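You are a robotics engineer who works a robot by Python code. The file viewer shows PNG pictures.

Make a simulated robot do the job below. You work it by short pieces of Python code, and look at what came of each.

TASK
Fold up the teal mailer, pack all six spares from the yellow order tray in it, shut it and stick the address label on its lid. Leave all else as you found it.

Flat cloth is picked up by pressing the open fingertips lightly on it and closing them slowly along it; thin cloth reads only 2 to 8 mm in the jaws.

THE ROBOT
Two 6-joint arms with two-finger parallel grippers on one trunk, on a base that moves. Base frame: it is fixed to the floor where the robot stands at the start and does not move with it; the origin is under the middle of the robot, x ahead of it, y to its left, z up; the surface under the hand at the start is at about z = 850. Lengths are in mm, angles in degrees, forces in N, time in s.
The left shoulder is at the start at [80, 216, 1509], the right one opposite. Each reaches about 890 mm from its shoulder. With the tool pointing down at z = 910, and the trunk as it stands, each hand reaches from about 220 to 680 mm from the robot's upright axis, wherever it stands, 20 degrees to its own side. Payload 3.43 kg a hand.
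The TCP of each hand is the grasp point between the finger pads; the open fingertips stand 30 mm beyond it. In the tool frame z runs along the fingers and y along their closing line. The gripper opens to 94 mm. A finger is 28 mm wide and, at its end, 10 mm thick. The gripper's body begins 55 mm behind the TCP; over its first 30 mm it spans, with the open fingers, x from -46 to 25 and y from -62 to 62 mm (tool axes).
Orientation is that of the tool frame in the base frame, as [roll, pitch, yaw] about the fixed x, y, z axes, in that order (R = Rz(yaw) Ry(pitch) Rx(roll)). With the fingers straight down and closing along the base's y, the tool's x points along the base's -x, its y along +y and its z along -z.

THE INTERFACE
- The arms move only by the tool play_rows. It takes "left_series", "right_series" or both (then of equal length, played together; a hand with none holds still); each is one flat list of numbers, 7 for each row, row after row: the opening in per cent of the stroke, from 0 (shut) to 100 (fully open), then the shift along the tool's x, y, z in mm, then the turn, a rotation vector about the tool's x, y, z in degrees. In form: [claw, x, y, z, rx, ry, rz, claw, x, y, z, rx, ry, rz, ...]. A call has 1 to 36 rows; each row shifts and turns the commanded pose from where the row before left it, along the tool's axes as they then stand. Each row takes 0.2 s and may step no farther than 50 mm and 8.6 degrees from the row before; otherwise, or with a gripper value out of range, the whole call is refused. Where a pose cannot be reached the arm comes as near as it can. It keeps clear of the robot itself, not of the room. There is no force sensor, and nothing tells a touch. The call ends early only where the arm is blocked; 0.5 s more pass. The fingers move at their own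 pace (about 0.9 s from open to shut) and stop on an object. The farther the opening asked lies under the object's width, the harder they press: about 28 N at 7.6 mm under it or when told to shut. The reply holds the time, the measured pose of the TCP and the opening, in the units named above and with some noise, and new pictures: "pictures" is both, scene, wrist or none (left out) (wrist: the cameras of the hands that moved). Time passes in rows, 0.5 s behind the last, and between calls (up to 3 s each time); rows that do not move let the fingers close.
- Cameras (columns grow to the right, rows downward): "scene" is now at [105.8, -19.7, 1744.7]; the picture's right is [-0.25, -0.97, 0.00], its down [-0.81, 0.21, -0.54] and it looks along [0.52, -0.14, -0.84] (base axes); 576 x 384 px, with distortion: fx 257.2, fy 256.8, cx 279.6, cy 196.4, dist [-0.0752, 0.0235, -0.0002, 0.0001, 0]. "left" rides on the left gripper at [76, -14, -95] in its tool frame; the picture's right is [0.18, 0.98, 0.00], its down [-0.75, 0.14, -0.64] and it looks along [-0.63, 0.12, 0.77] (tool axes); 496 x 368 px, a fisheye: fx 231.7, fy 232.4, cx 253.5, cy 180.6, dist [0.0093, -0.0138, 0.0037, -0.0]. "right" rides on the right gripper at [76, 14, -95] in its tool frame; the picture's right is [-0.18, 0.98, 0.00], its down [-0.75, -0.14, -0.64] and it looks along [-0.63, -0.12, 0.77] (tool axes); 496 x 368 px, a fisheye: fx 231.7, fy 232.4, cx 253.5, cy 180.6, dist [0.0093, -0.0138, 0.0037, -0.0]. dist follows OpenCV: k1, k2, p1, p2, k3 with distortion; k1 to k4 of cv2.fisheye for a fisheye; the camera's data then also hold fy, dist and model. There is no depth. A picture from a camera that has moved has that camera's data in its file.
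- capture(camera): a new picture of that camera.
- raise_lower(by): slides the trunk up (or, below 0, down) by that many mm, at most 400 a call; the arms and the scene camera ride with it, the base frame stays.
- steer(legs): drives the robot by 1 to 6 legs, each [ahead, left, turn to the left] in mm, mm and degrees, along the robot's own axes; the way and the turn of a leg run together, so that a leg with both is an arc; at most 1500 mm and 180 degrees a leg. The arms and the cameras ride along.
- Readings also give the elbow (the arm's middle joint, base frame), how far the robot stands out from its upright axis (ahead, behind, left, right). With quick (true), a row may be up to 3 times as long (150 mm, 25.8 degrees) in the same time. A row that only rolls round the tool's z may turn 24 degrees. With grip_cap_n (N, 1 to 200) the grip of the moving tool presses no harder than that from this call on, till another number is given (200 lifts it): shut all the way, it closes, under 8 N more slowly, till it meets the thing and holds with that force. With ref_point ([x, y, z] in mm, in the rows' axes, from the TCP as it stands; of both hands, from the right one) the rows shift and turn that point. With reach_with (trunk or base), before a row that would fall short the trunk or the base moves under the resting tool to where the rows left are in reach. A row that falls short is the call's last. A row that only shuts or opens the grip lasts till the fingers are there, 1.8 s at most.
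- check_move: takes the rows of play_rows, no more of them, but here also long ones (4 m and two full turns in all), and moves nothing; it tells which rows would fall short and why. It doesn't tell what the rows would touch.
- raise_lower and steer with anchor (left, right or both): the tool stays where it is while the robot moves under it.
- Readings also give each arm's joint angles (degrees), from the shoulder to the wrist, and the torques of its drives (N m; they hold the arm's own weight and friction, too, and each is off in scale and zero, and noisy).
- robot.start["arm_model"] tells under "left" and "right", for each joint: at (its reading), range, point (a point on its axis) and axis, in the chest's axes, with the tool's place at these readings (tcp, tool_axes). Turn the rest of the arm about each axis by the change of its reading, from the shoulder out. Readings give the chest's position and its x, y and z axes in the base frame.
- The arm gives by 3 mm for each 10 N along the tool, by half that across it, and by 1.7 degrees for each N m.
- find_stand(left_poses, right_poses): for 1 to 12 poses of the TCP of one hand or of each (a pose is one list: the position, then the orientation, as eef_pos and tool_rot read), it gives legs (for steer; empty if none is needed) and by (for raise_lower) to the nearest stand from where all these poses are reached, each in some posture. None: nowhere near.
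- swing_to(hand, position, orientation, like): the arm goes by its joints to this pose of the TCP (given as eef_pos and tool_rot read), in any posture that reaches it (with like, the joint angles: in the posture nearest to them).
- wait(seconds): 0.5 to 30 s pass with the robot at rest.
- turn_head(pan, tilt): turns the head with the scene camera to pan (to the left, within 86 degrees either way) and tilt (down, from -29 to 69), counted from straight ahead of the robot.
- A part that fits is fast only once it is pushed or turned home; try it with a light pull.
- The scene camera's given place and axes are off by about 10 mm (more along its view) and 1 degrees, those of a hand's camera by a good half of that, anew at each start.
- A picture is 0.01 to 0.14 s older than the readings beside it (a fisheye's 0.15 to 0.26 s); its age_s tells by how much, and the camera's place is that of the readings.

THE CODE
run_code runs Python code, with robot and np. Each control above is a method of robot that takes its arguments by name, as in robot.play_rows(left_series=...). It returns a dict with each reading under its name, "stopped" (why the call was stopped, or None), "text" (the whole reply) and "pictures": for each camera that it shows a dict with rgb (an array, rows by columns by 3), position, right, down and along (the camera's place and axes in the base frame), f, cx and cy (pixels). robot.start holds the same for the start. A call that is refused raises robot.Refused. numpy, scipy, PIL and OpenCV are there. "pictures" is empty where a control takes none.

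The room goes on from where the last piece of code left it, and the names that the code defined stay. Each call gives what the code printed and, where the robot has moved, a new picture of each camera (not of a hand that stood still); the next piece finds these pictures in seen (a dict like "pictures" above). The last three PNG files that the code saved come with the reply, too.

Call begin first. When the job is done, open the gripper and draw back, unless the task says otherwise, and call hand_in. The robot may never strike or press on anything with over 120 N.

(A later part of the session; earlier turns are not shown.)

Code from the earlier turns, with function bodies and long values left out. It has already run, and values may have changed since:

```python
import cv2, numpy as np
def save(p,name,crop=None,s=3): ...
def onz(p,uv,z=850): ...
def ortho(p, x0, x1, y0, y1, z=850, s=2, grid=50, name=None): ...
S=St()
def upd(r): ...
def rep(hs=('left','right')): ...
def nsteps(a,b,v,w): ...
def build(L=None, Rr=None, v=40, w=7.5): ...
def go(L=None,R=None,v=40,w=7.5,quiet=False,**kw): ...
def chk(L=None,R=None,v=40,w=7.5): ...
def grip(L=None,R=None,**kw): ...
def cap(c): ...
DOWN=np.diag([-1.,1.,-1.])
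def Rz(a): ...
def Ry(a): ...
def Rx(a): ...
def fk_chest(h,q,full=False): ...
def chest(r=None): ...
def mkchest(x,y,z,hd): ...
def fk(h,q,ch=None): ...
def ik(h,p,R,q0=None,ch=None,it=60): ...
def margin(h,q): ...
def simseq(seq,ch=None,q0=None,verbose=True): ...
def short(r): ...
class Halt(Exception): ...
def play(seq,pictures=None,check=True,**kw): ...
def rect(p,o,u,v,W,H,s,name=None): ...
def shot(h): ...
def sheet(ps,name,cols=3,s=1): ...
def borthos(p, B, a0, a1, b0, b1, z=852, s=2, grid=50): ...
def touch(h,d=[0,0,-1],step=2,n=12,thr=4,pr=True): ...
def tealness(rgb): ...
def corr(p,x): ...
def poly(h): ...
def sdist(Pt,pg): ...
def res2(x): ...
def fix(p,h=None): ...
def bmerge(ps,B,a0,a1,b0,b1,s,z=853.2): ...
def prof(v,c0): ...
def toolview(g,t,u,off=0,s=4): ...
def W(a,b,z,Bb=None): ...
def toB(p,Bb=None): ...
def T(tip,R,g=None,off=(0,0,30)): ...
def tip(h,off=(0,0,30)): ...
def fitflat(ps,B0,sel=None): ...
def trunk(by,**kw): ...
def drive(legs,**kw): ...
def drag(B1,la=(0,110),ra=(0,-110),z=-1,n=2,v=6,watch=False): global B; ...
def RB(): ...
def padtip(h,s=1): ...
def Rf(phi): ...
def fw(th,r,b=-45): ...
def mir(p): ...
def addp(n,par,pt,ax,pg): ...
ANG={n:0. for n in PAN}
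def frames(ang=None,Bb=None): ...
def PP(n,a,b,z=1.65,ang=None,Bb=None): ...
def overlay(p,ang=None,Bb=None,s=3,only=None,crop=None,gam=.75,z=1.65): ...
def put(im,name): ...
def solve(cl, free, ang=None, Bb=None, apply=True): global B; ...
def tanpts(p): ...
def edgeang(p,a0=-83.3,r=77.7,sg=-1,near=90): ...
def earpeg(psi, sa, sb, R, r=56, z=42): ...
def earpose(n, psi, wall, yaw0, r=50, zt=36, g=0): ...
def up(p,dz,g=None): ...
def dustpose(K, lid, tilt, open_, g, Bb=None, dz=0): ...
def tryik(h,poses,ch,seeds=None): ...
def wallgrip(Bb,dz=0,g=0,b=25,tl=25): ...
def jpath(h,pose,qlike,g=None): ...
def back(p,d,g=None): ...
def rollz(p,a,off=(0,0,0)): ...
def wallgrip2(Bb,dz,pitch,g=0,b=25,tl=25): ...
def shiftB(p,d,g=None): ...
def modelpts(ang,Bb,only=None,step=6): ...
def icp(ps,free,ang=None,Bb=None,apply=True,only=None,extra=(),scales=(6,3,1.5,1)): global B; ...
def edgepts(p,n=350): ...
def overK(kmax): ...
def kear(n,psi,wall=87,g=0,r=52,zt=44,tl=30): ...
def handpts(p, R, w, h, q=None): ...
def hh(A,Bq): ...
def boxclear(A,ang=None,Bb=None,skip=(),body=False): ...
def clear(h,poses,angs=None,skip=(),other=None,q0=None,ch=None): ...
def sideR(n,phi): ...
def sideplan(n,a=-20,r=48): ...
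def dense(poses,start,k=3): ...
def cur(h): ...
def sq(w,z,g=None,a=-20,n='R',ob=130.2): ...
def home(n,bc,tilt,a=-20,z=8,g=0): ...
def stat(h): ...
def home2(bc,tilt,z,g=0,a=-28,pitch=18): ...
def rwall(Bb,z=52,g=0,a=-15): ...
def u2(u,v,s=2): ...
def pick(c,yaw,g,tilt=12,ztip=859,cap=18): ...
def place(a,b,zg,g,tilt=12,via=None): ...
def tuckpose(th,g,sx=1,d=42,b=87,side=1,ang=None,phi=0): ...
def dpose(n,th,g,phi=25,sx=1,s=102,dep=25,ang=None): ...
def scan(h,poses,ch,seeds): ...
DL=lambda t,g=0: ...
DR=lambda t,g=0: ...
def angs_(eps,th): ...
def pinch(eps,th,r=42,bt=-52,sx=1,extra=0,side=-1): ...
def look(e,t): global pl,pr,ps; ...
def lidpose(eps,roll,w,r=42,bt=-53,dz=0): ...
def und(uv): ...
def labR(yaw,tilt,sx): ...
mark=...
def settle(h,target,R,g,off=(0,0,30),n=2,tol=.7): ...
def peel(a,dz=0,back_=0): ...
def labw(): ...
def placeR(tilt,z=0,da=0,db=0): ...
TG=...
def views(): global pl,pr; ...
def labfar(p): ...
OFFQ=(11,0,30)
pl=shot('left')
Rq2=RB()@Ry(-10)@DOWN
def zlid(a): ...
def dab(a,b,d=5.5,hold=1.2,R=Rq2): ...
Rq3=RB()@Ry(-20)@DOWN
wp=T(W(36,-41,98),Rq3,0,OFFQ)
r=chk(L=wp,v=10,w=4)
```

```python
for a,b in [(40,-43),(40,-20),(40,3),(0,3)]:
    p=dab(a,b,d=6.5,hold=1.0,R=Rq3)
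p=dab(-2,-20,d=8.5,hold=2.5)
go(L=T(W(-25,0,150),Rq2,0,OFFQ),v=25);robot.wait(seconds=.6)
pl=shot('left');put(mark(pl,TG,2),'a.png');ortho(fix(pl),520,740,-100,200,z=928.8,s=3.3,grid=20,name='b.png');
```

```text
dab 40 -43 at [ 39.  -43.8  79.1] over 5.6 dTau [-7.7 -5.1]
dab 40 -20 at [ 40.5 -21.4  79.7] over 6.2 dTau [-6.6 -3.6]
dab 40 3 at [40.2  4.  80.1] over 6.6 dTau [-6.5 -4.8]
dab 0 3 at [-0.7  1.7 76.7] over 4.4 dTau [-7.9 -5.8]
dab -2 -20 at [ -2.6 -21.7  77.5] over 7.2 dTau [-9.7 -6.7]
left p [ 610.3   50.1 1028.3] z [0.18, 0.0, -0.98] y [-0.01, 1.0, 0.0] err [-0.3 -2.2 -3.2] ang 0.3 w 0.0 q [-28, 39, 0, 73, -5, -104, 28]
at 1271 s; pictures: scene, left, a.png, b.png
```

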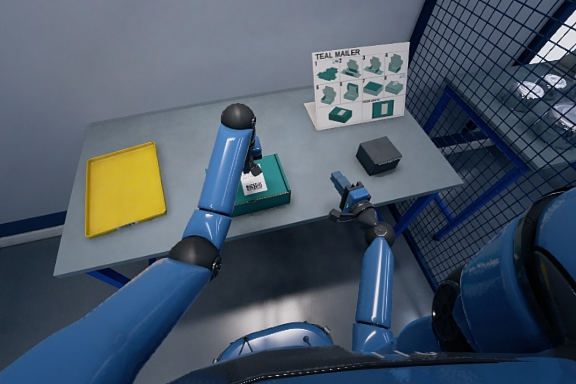

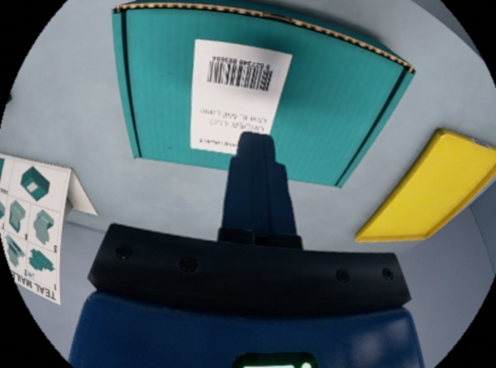

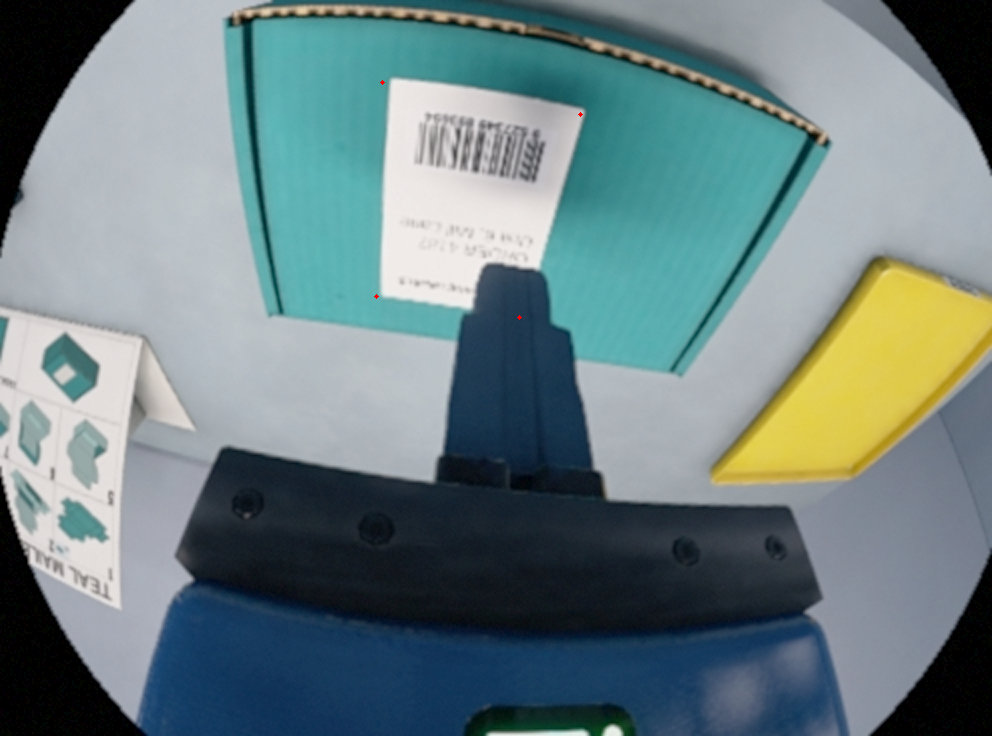

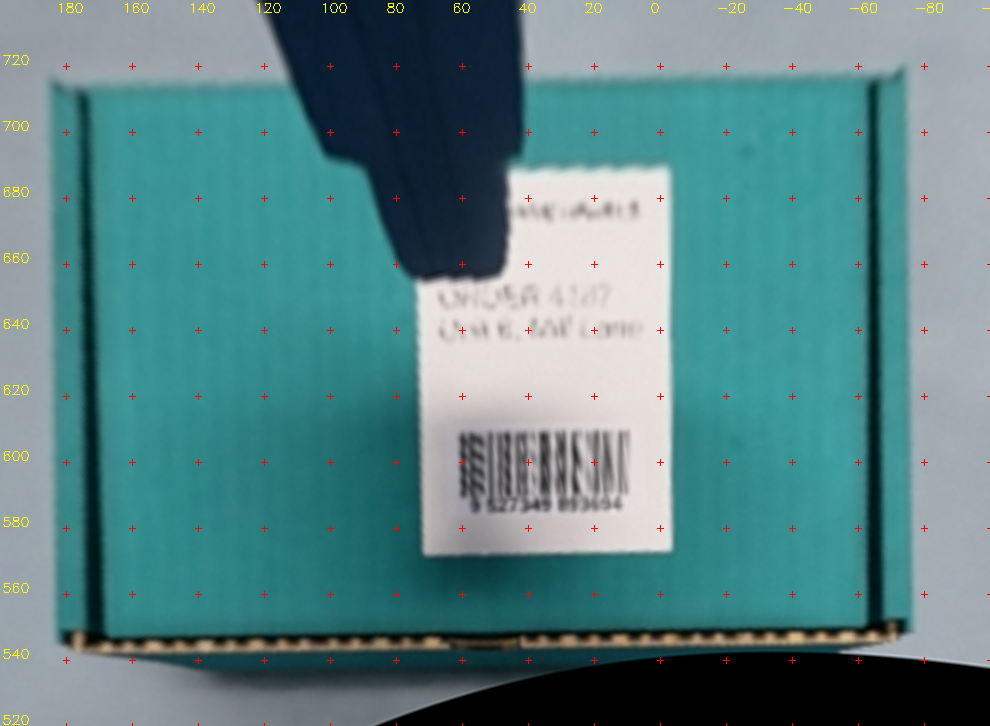

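```python
z=zlid(-10)
go(L=T(W(-10,-26,z+10),Rq2,0,OFFQ),v=20,quiet=True)
go(L=T(W(-10,-26,z-3),Rq2,0,OFFQ),v=3,quiet=True);upd(robot.wait(seconds=.6));print(toB(tip('left',OFFQ)),S.last['left_joint torques'])
Q1=shot('left')
go(L=T(W(-10,-15,z-3),Rq2,0,OFFQ),v=2,quiet=True);upd(robot.wait(seconds=.6));print(toB(tip('left',OFFQ)),S.last['left_joint torques'])
Q2=shot('left')
go(L=T(W(-10,-17,z+12),Rq2,0,OFFQ),v=6,quiet=True)
go(L=T(W(-25,0,150),Rq2,0,OFFQ),v=25,quiet=True);grip(L=100,quiet=True);robot.wait(seconds=.6)
pl=shot('left');ortho(fix(pl),520,740,-100,200,z=928.8,s=3.3,grid=20,name='c.png')
ortho(fix(Q1),520,740,-100,200,z=928.8,s=3.3,grid=20,name='a.png');ortho(fix(Q2),520,740,-100,200,z=928.8,s=3.3,grid=20,name='b.png');
```

```text
[-10.5 -28.2  79.1] [-2.13, 13.62, 0.04, 3.52, 0.43, -0.45, 0.02]
[-11.1 -18.9  78.1] [0.68, 14.3, 0.36, 3.68, -1.45, -0.64, -0.05]
at 1282 s; pictures: scene, left, c.png, a.png, b.png
```

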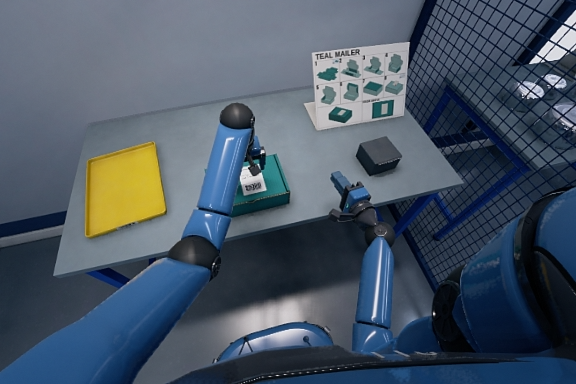

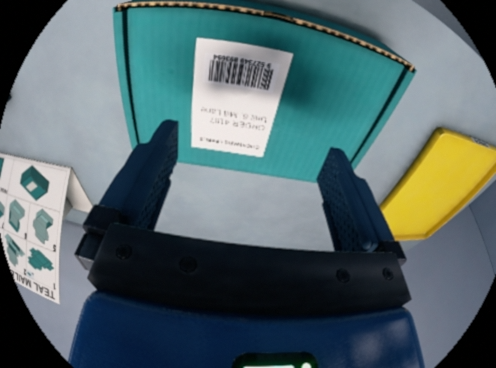

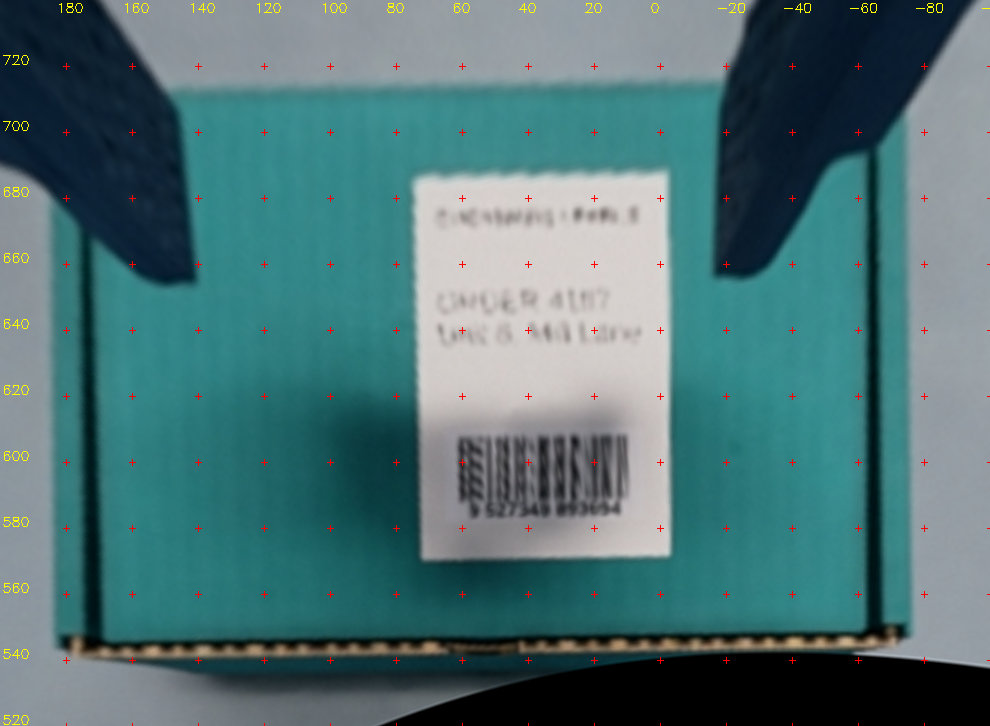

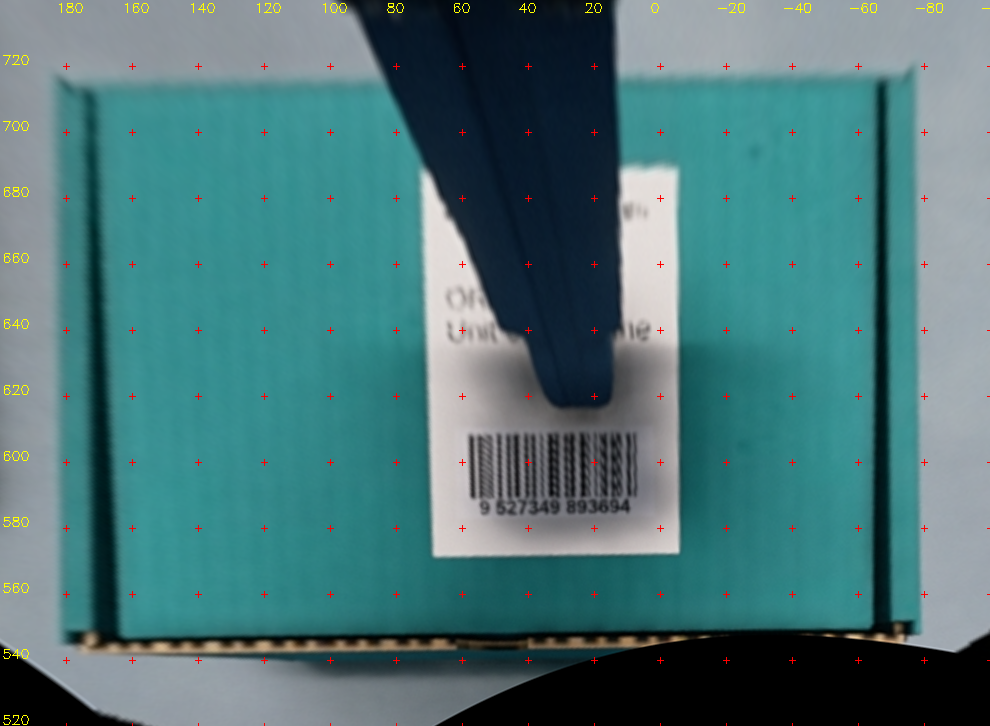

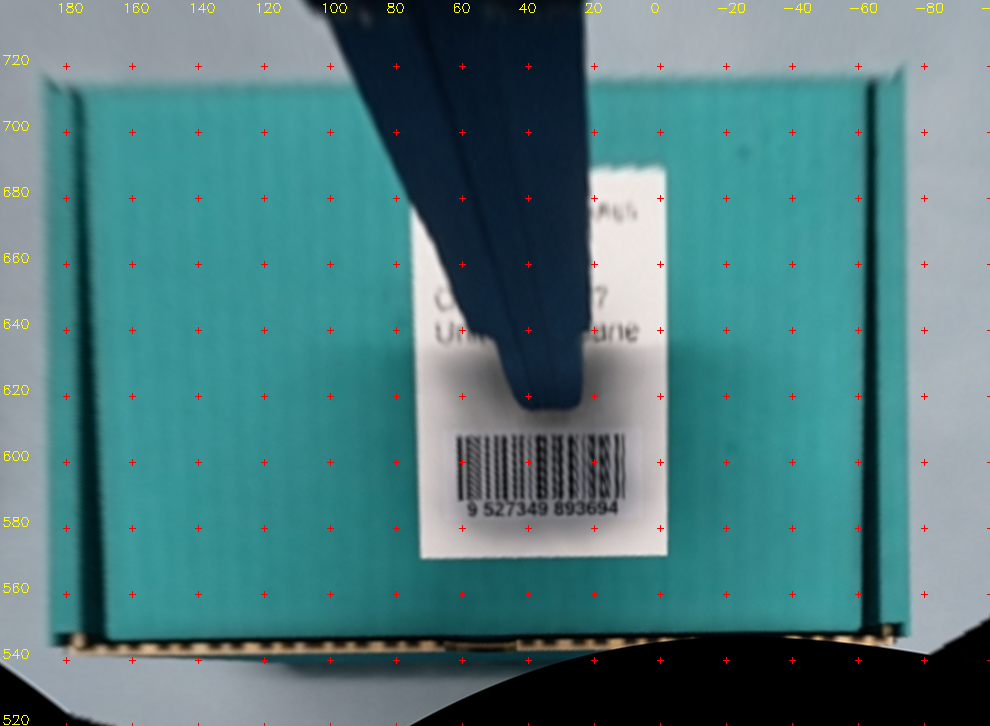

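```python
wl=[((560,120,1060),Ry(-30)@DOWN,100),((470,200,1060),Ry(-42)@DOWN,100)]
pR,RR=S.cmd['right'];wr=[(pR+[-10,-20,30],RR,100),(pR+[-40,-30,60],RR,100)]
r=chk(L=wl,R=wr)
if 'every row' in r['text']: go(L=wl,R=wr,v=30)
upd(robot.wait(seconds=20))
pl=shot('left');ps=shot('scene')
ANG.update(angs_(-1.2,89))
a_,b_=icp([pl,ps],['x','y','yaw'],apply=False,only=['F','K','sL','sR','pL','pR','lid','bot'])
save(pl,'a.png',s=2);put(overlay(pl,a_,b_,s=4,only=['F','sL','pL','pR','lid'],crop=(20,0,280,170)),'b.png');save(ps,'c.png',crop=(40,30,480,290),s=2.4)
st=robot.start['pictures']['scene']
print('tray now',onz(fix(ps),[(87,160),(156,142),(165,213),(87,237)],870))
```

```text
right hand would fall short: row 4, 5, 6, 7 (row 4: the arm would meet the robot's body; short by 5.0 mm and 0.0 degrees; the last pose is in reach with the trunk moved by -100.0 mm; with reach_with the robot looks for a place from which the rows are in reach)
{'x': (629.4, 0.1), 'y': (53.1, 0.2), 'yaw': (0.8, 0.1)} med 0.74
tray now [[939.8 650.2 870. ]
 [962.8 374.7 870. ]
 [609.2 345.3 870. ]
 [584.1 603.  870. ]]
at 1303 s; pictures: scene, a.png, b.png, c.png
```

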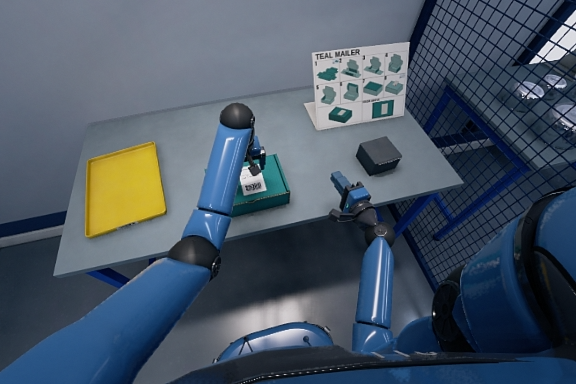

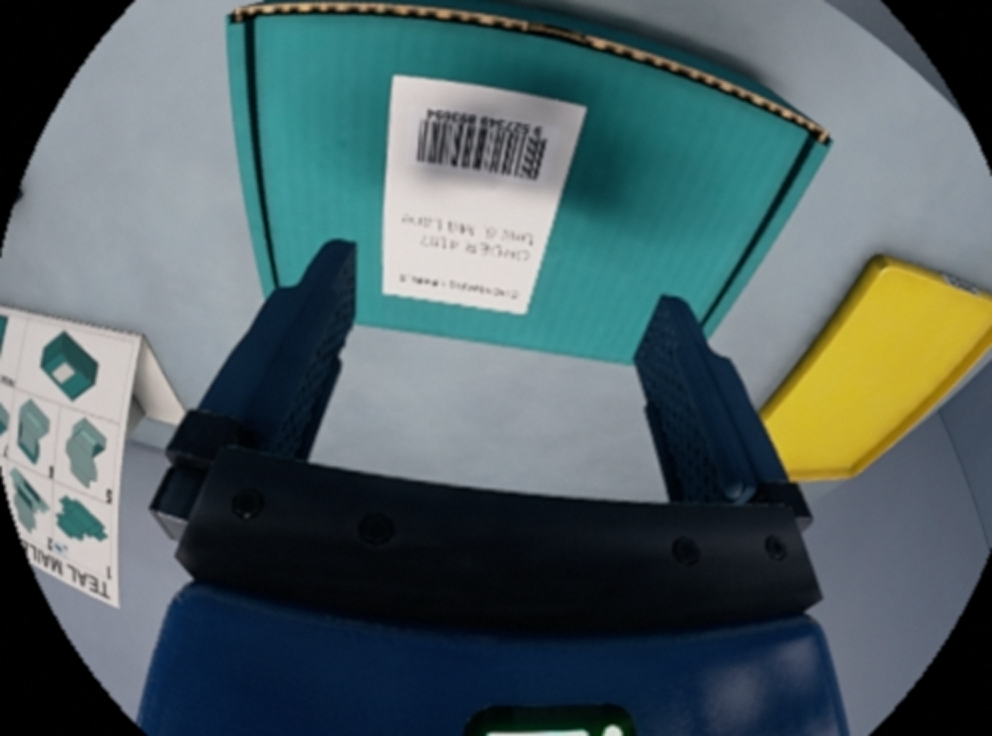

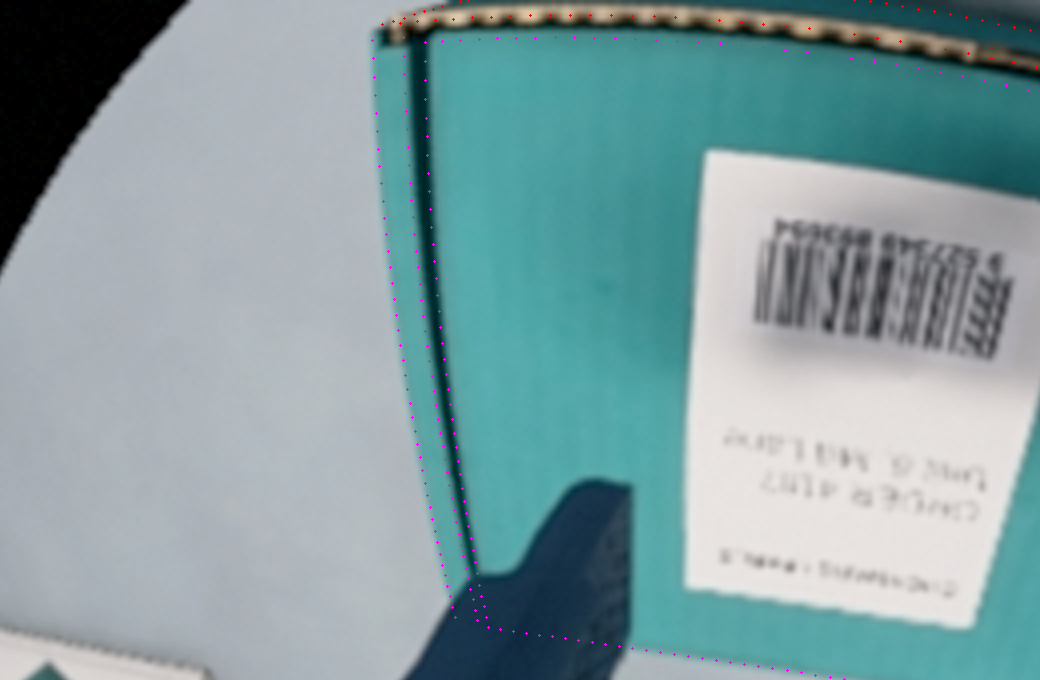

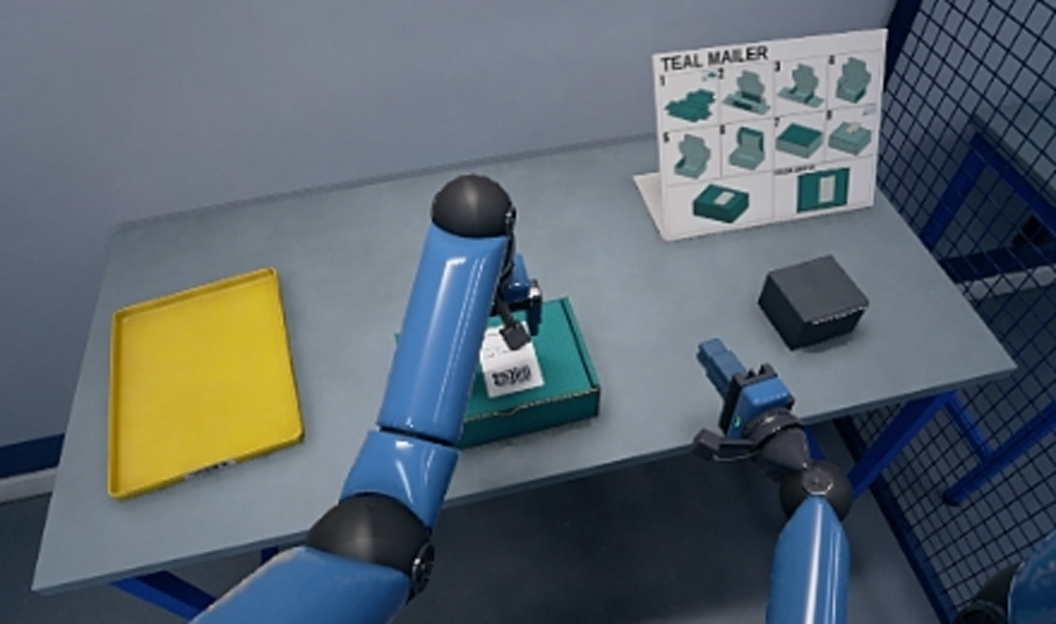

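```python
wr=[(pR+[0,-10,50],RR,100)]
r=chk(L=wl,R=wr)
if 'every row' in r['text']: go(L=wl,R=wr,v=30)
upd(robot.wait(seconds=5))
pl=shot('left');ps=shot('scene')
save(pl,'a.png',s=2)
st=robot.start['pictures']['scene']
try: fs=fix(st,'scene')
except Exception as e: print(e);fs=st
A=ortho(fs,440,1060,-760,720,z=860,s=.7,grid=100);Bq=ortho(fix(ps),440,1060,-760,720,z=860,s=.7,grid=100)
put(np.concatenate([A,Bq],0),'b.png');save(ps,'c.png',crop=(190,135,310,235),s=8)
```

```text
every row is in reach
left p [ 467.9  198.3 1057. ] z [0.67, 0.0, -0.74] y [-0.0, 1.0, 0.0] err [-2.1 -1.7 -3. ] ang 0.2 w 93.9 q [-25, -4, 0, 133, -17, -91, 19]
right p [ 498.6 -224.6 1050.6] z [0.99, 0.11, -0.11] y [0.12, -0.04, 0.99] err [-0.4 -1.7  0.6] ang 0.3 w 93.2 q [32, -15, 0, 118, 65, -43, 30]
at 1311 s; pictures: scene, right, left, a.png, b.png, c.png
```

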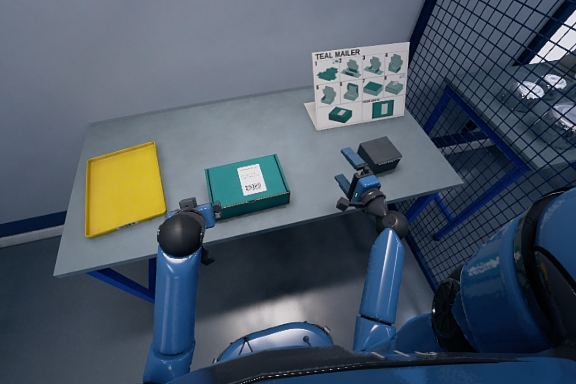

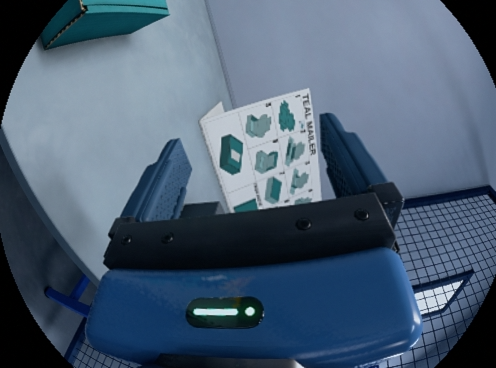

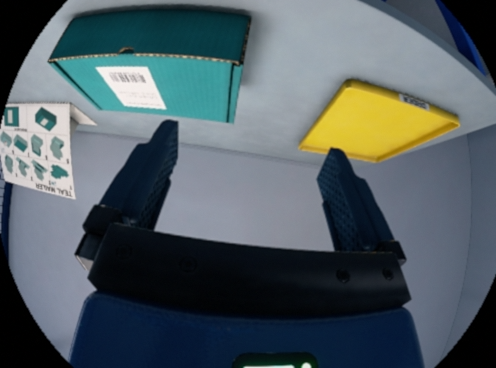

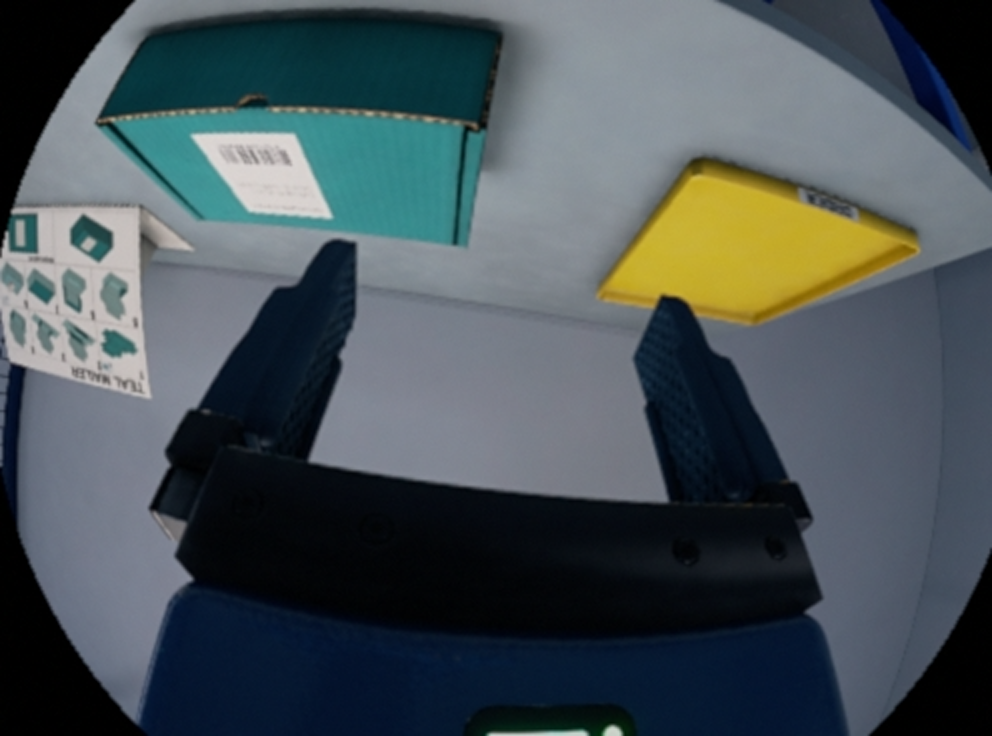

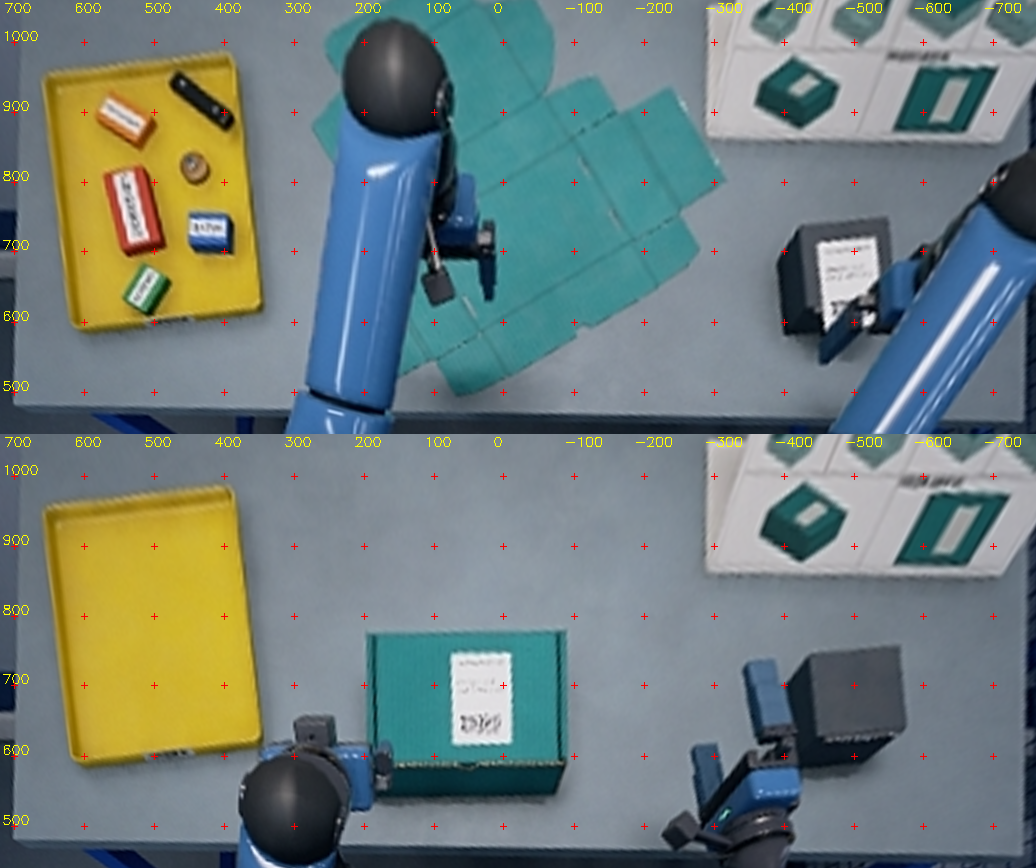

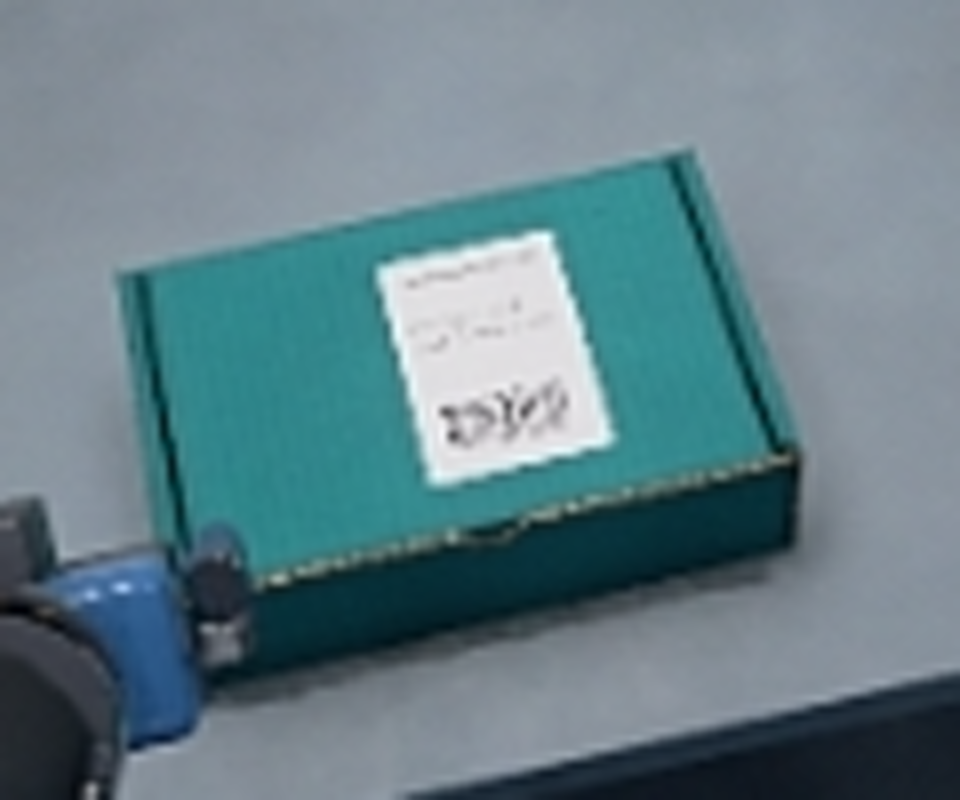

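```python
drive([[-100.,0.,0.]]);upd(robot.wait(seconds=2));rep()
ps=shot('scene');save(ps,'a.png',crop=(60,20,460,260),s=2.5)
```

```text
base [-101.4, 102.2, -0.1] None
left p [ 370.5  198.7 1055.6] z [0.67, 0.0, -0.74] y [-0.0, 1.0, 0.0] err [ 1.8 -1.5 -1.2] ang 0.0 w 93.9 q [-25, -4, 0, 133, -17, -91, 19]
right p [ 401.5 -224.3 1050.7] z [0.99, 0.12, -0.11] y [0.12, -0.04, 0.99] err [ 2.2  0.6 -0.7] ang 0.1 w 93.2 q [32, -15, 0, 118, 65, -43, 30]
at 1316 s; pictures: scene, right, left, a.png
```

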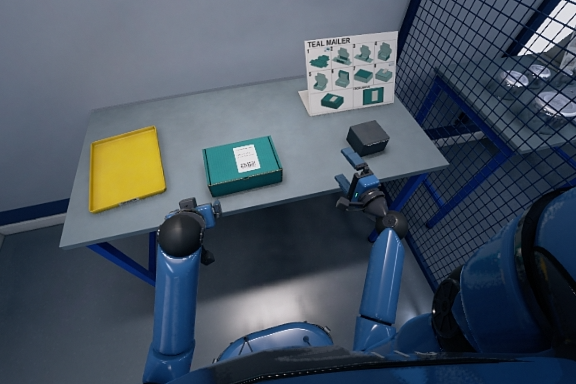

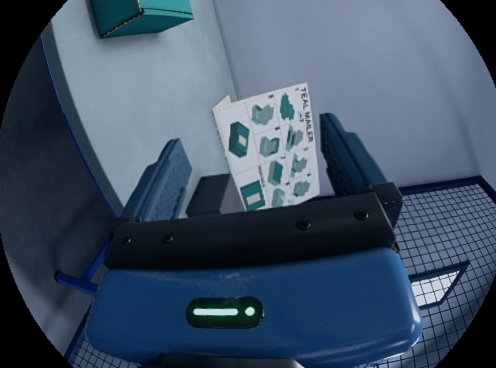

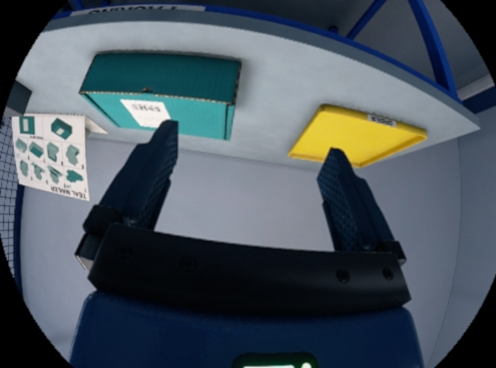

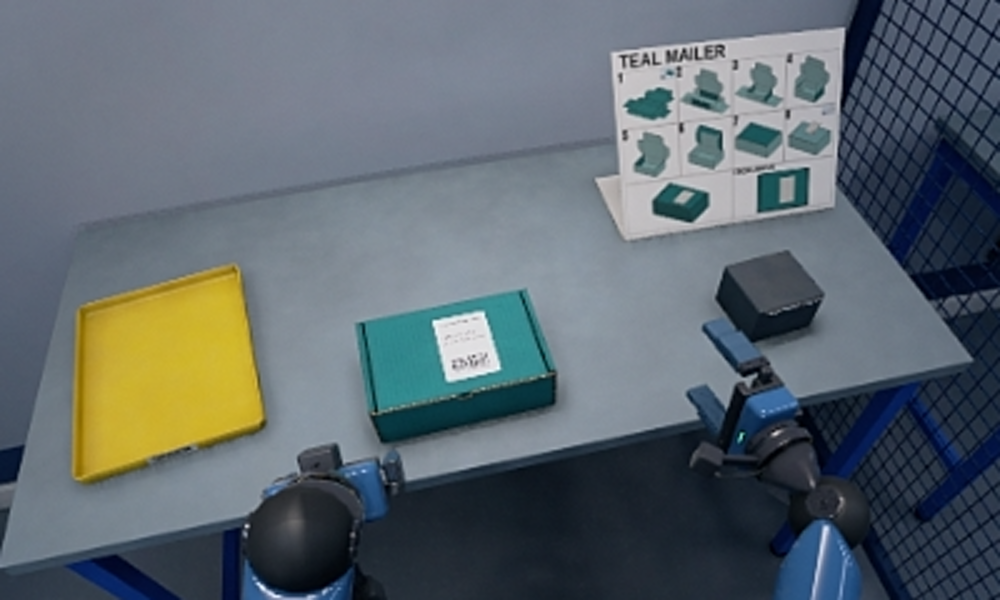

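Request:
hand_in()

```text
Handed in.
```

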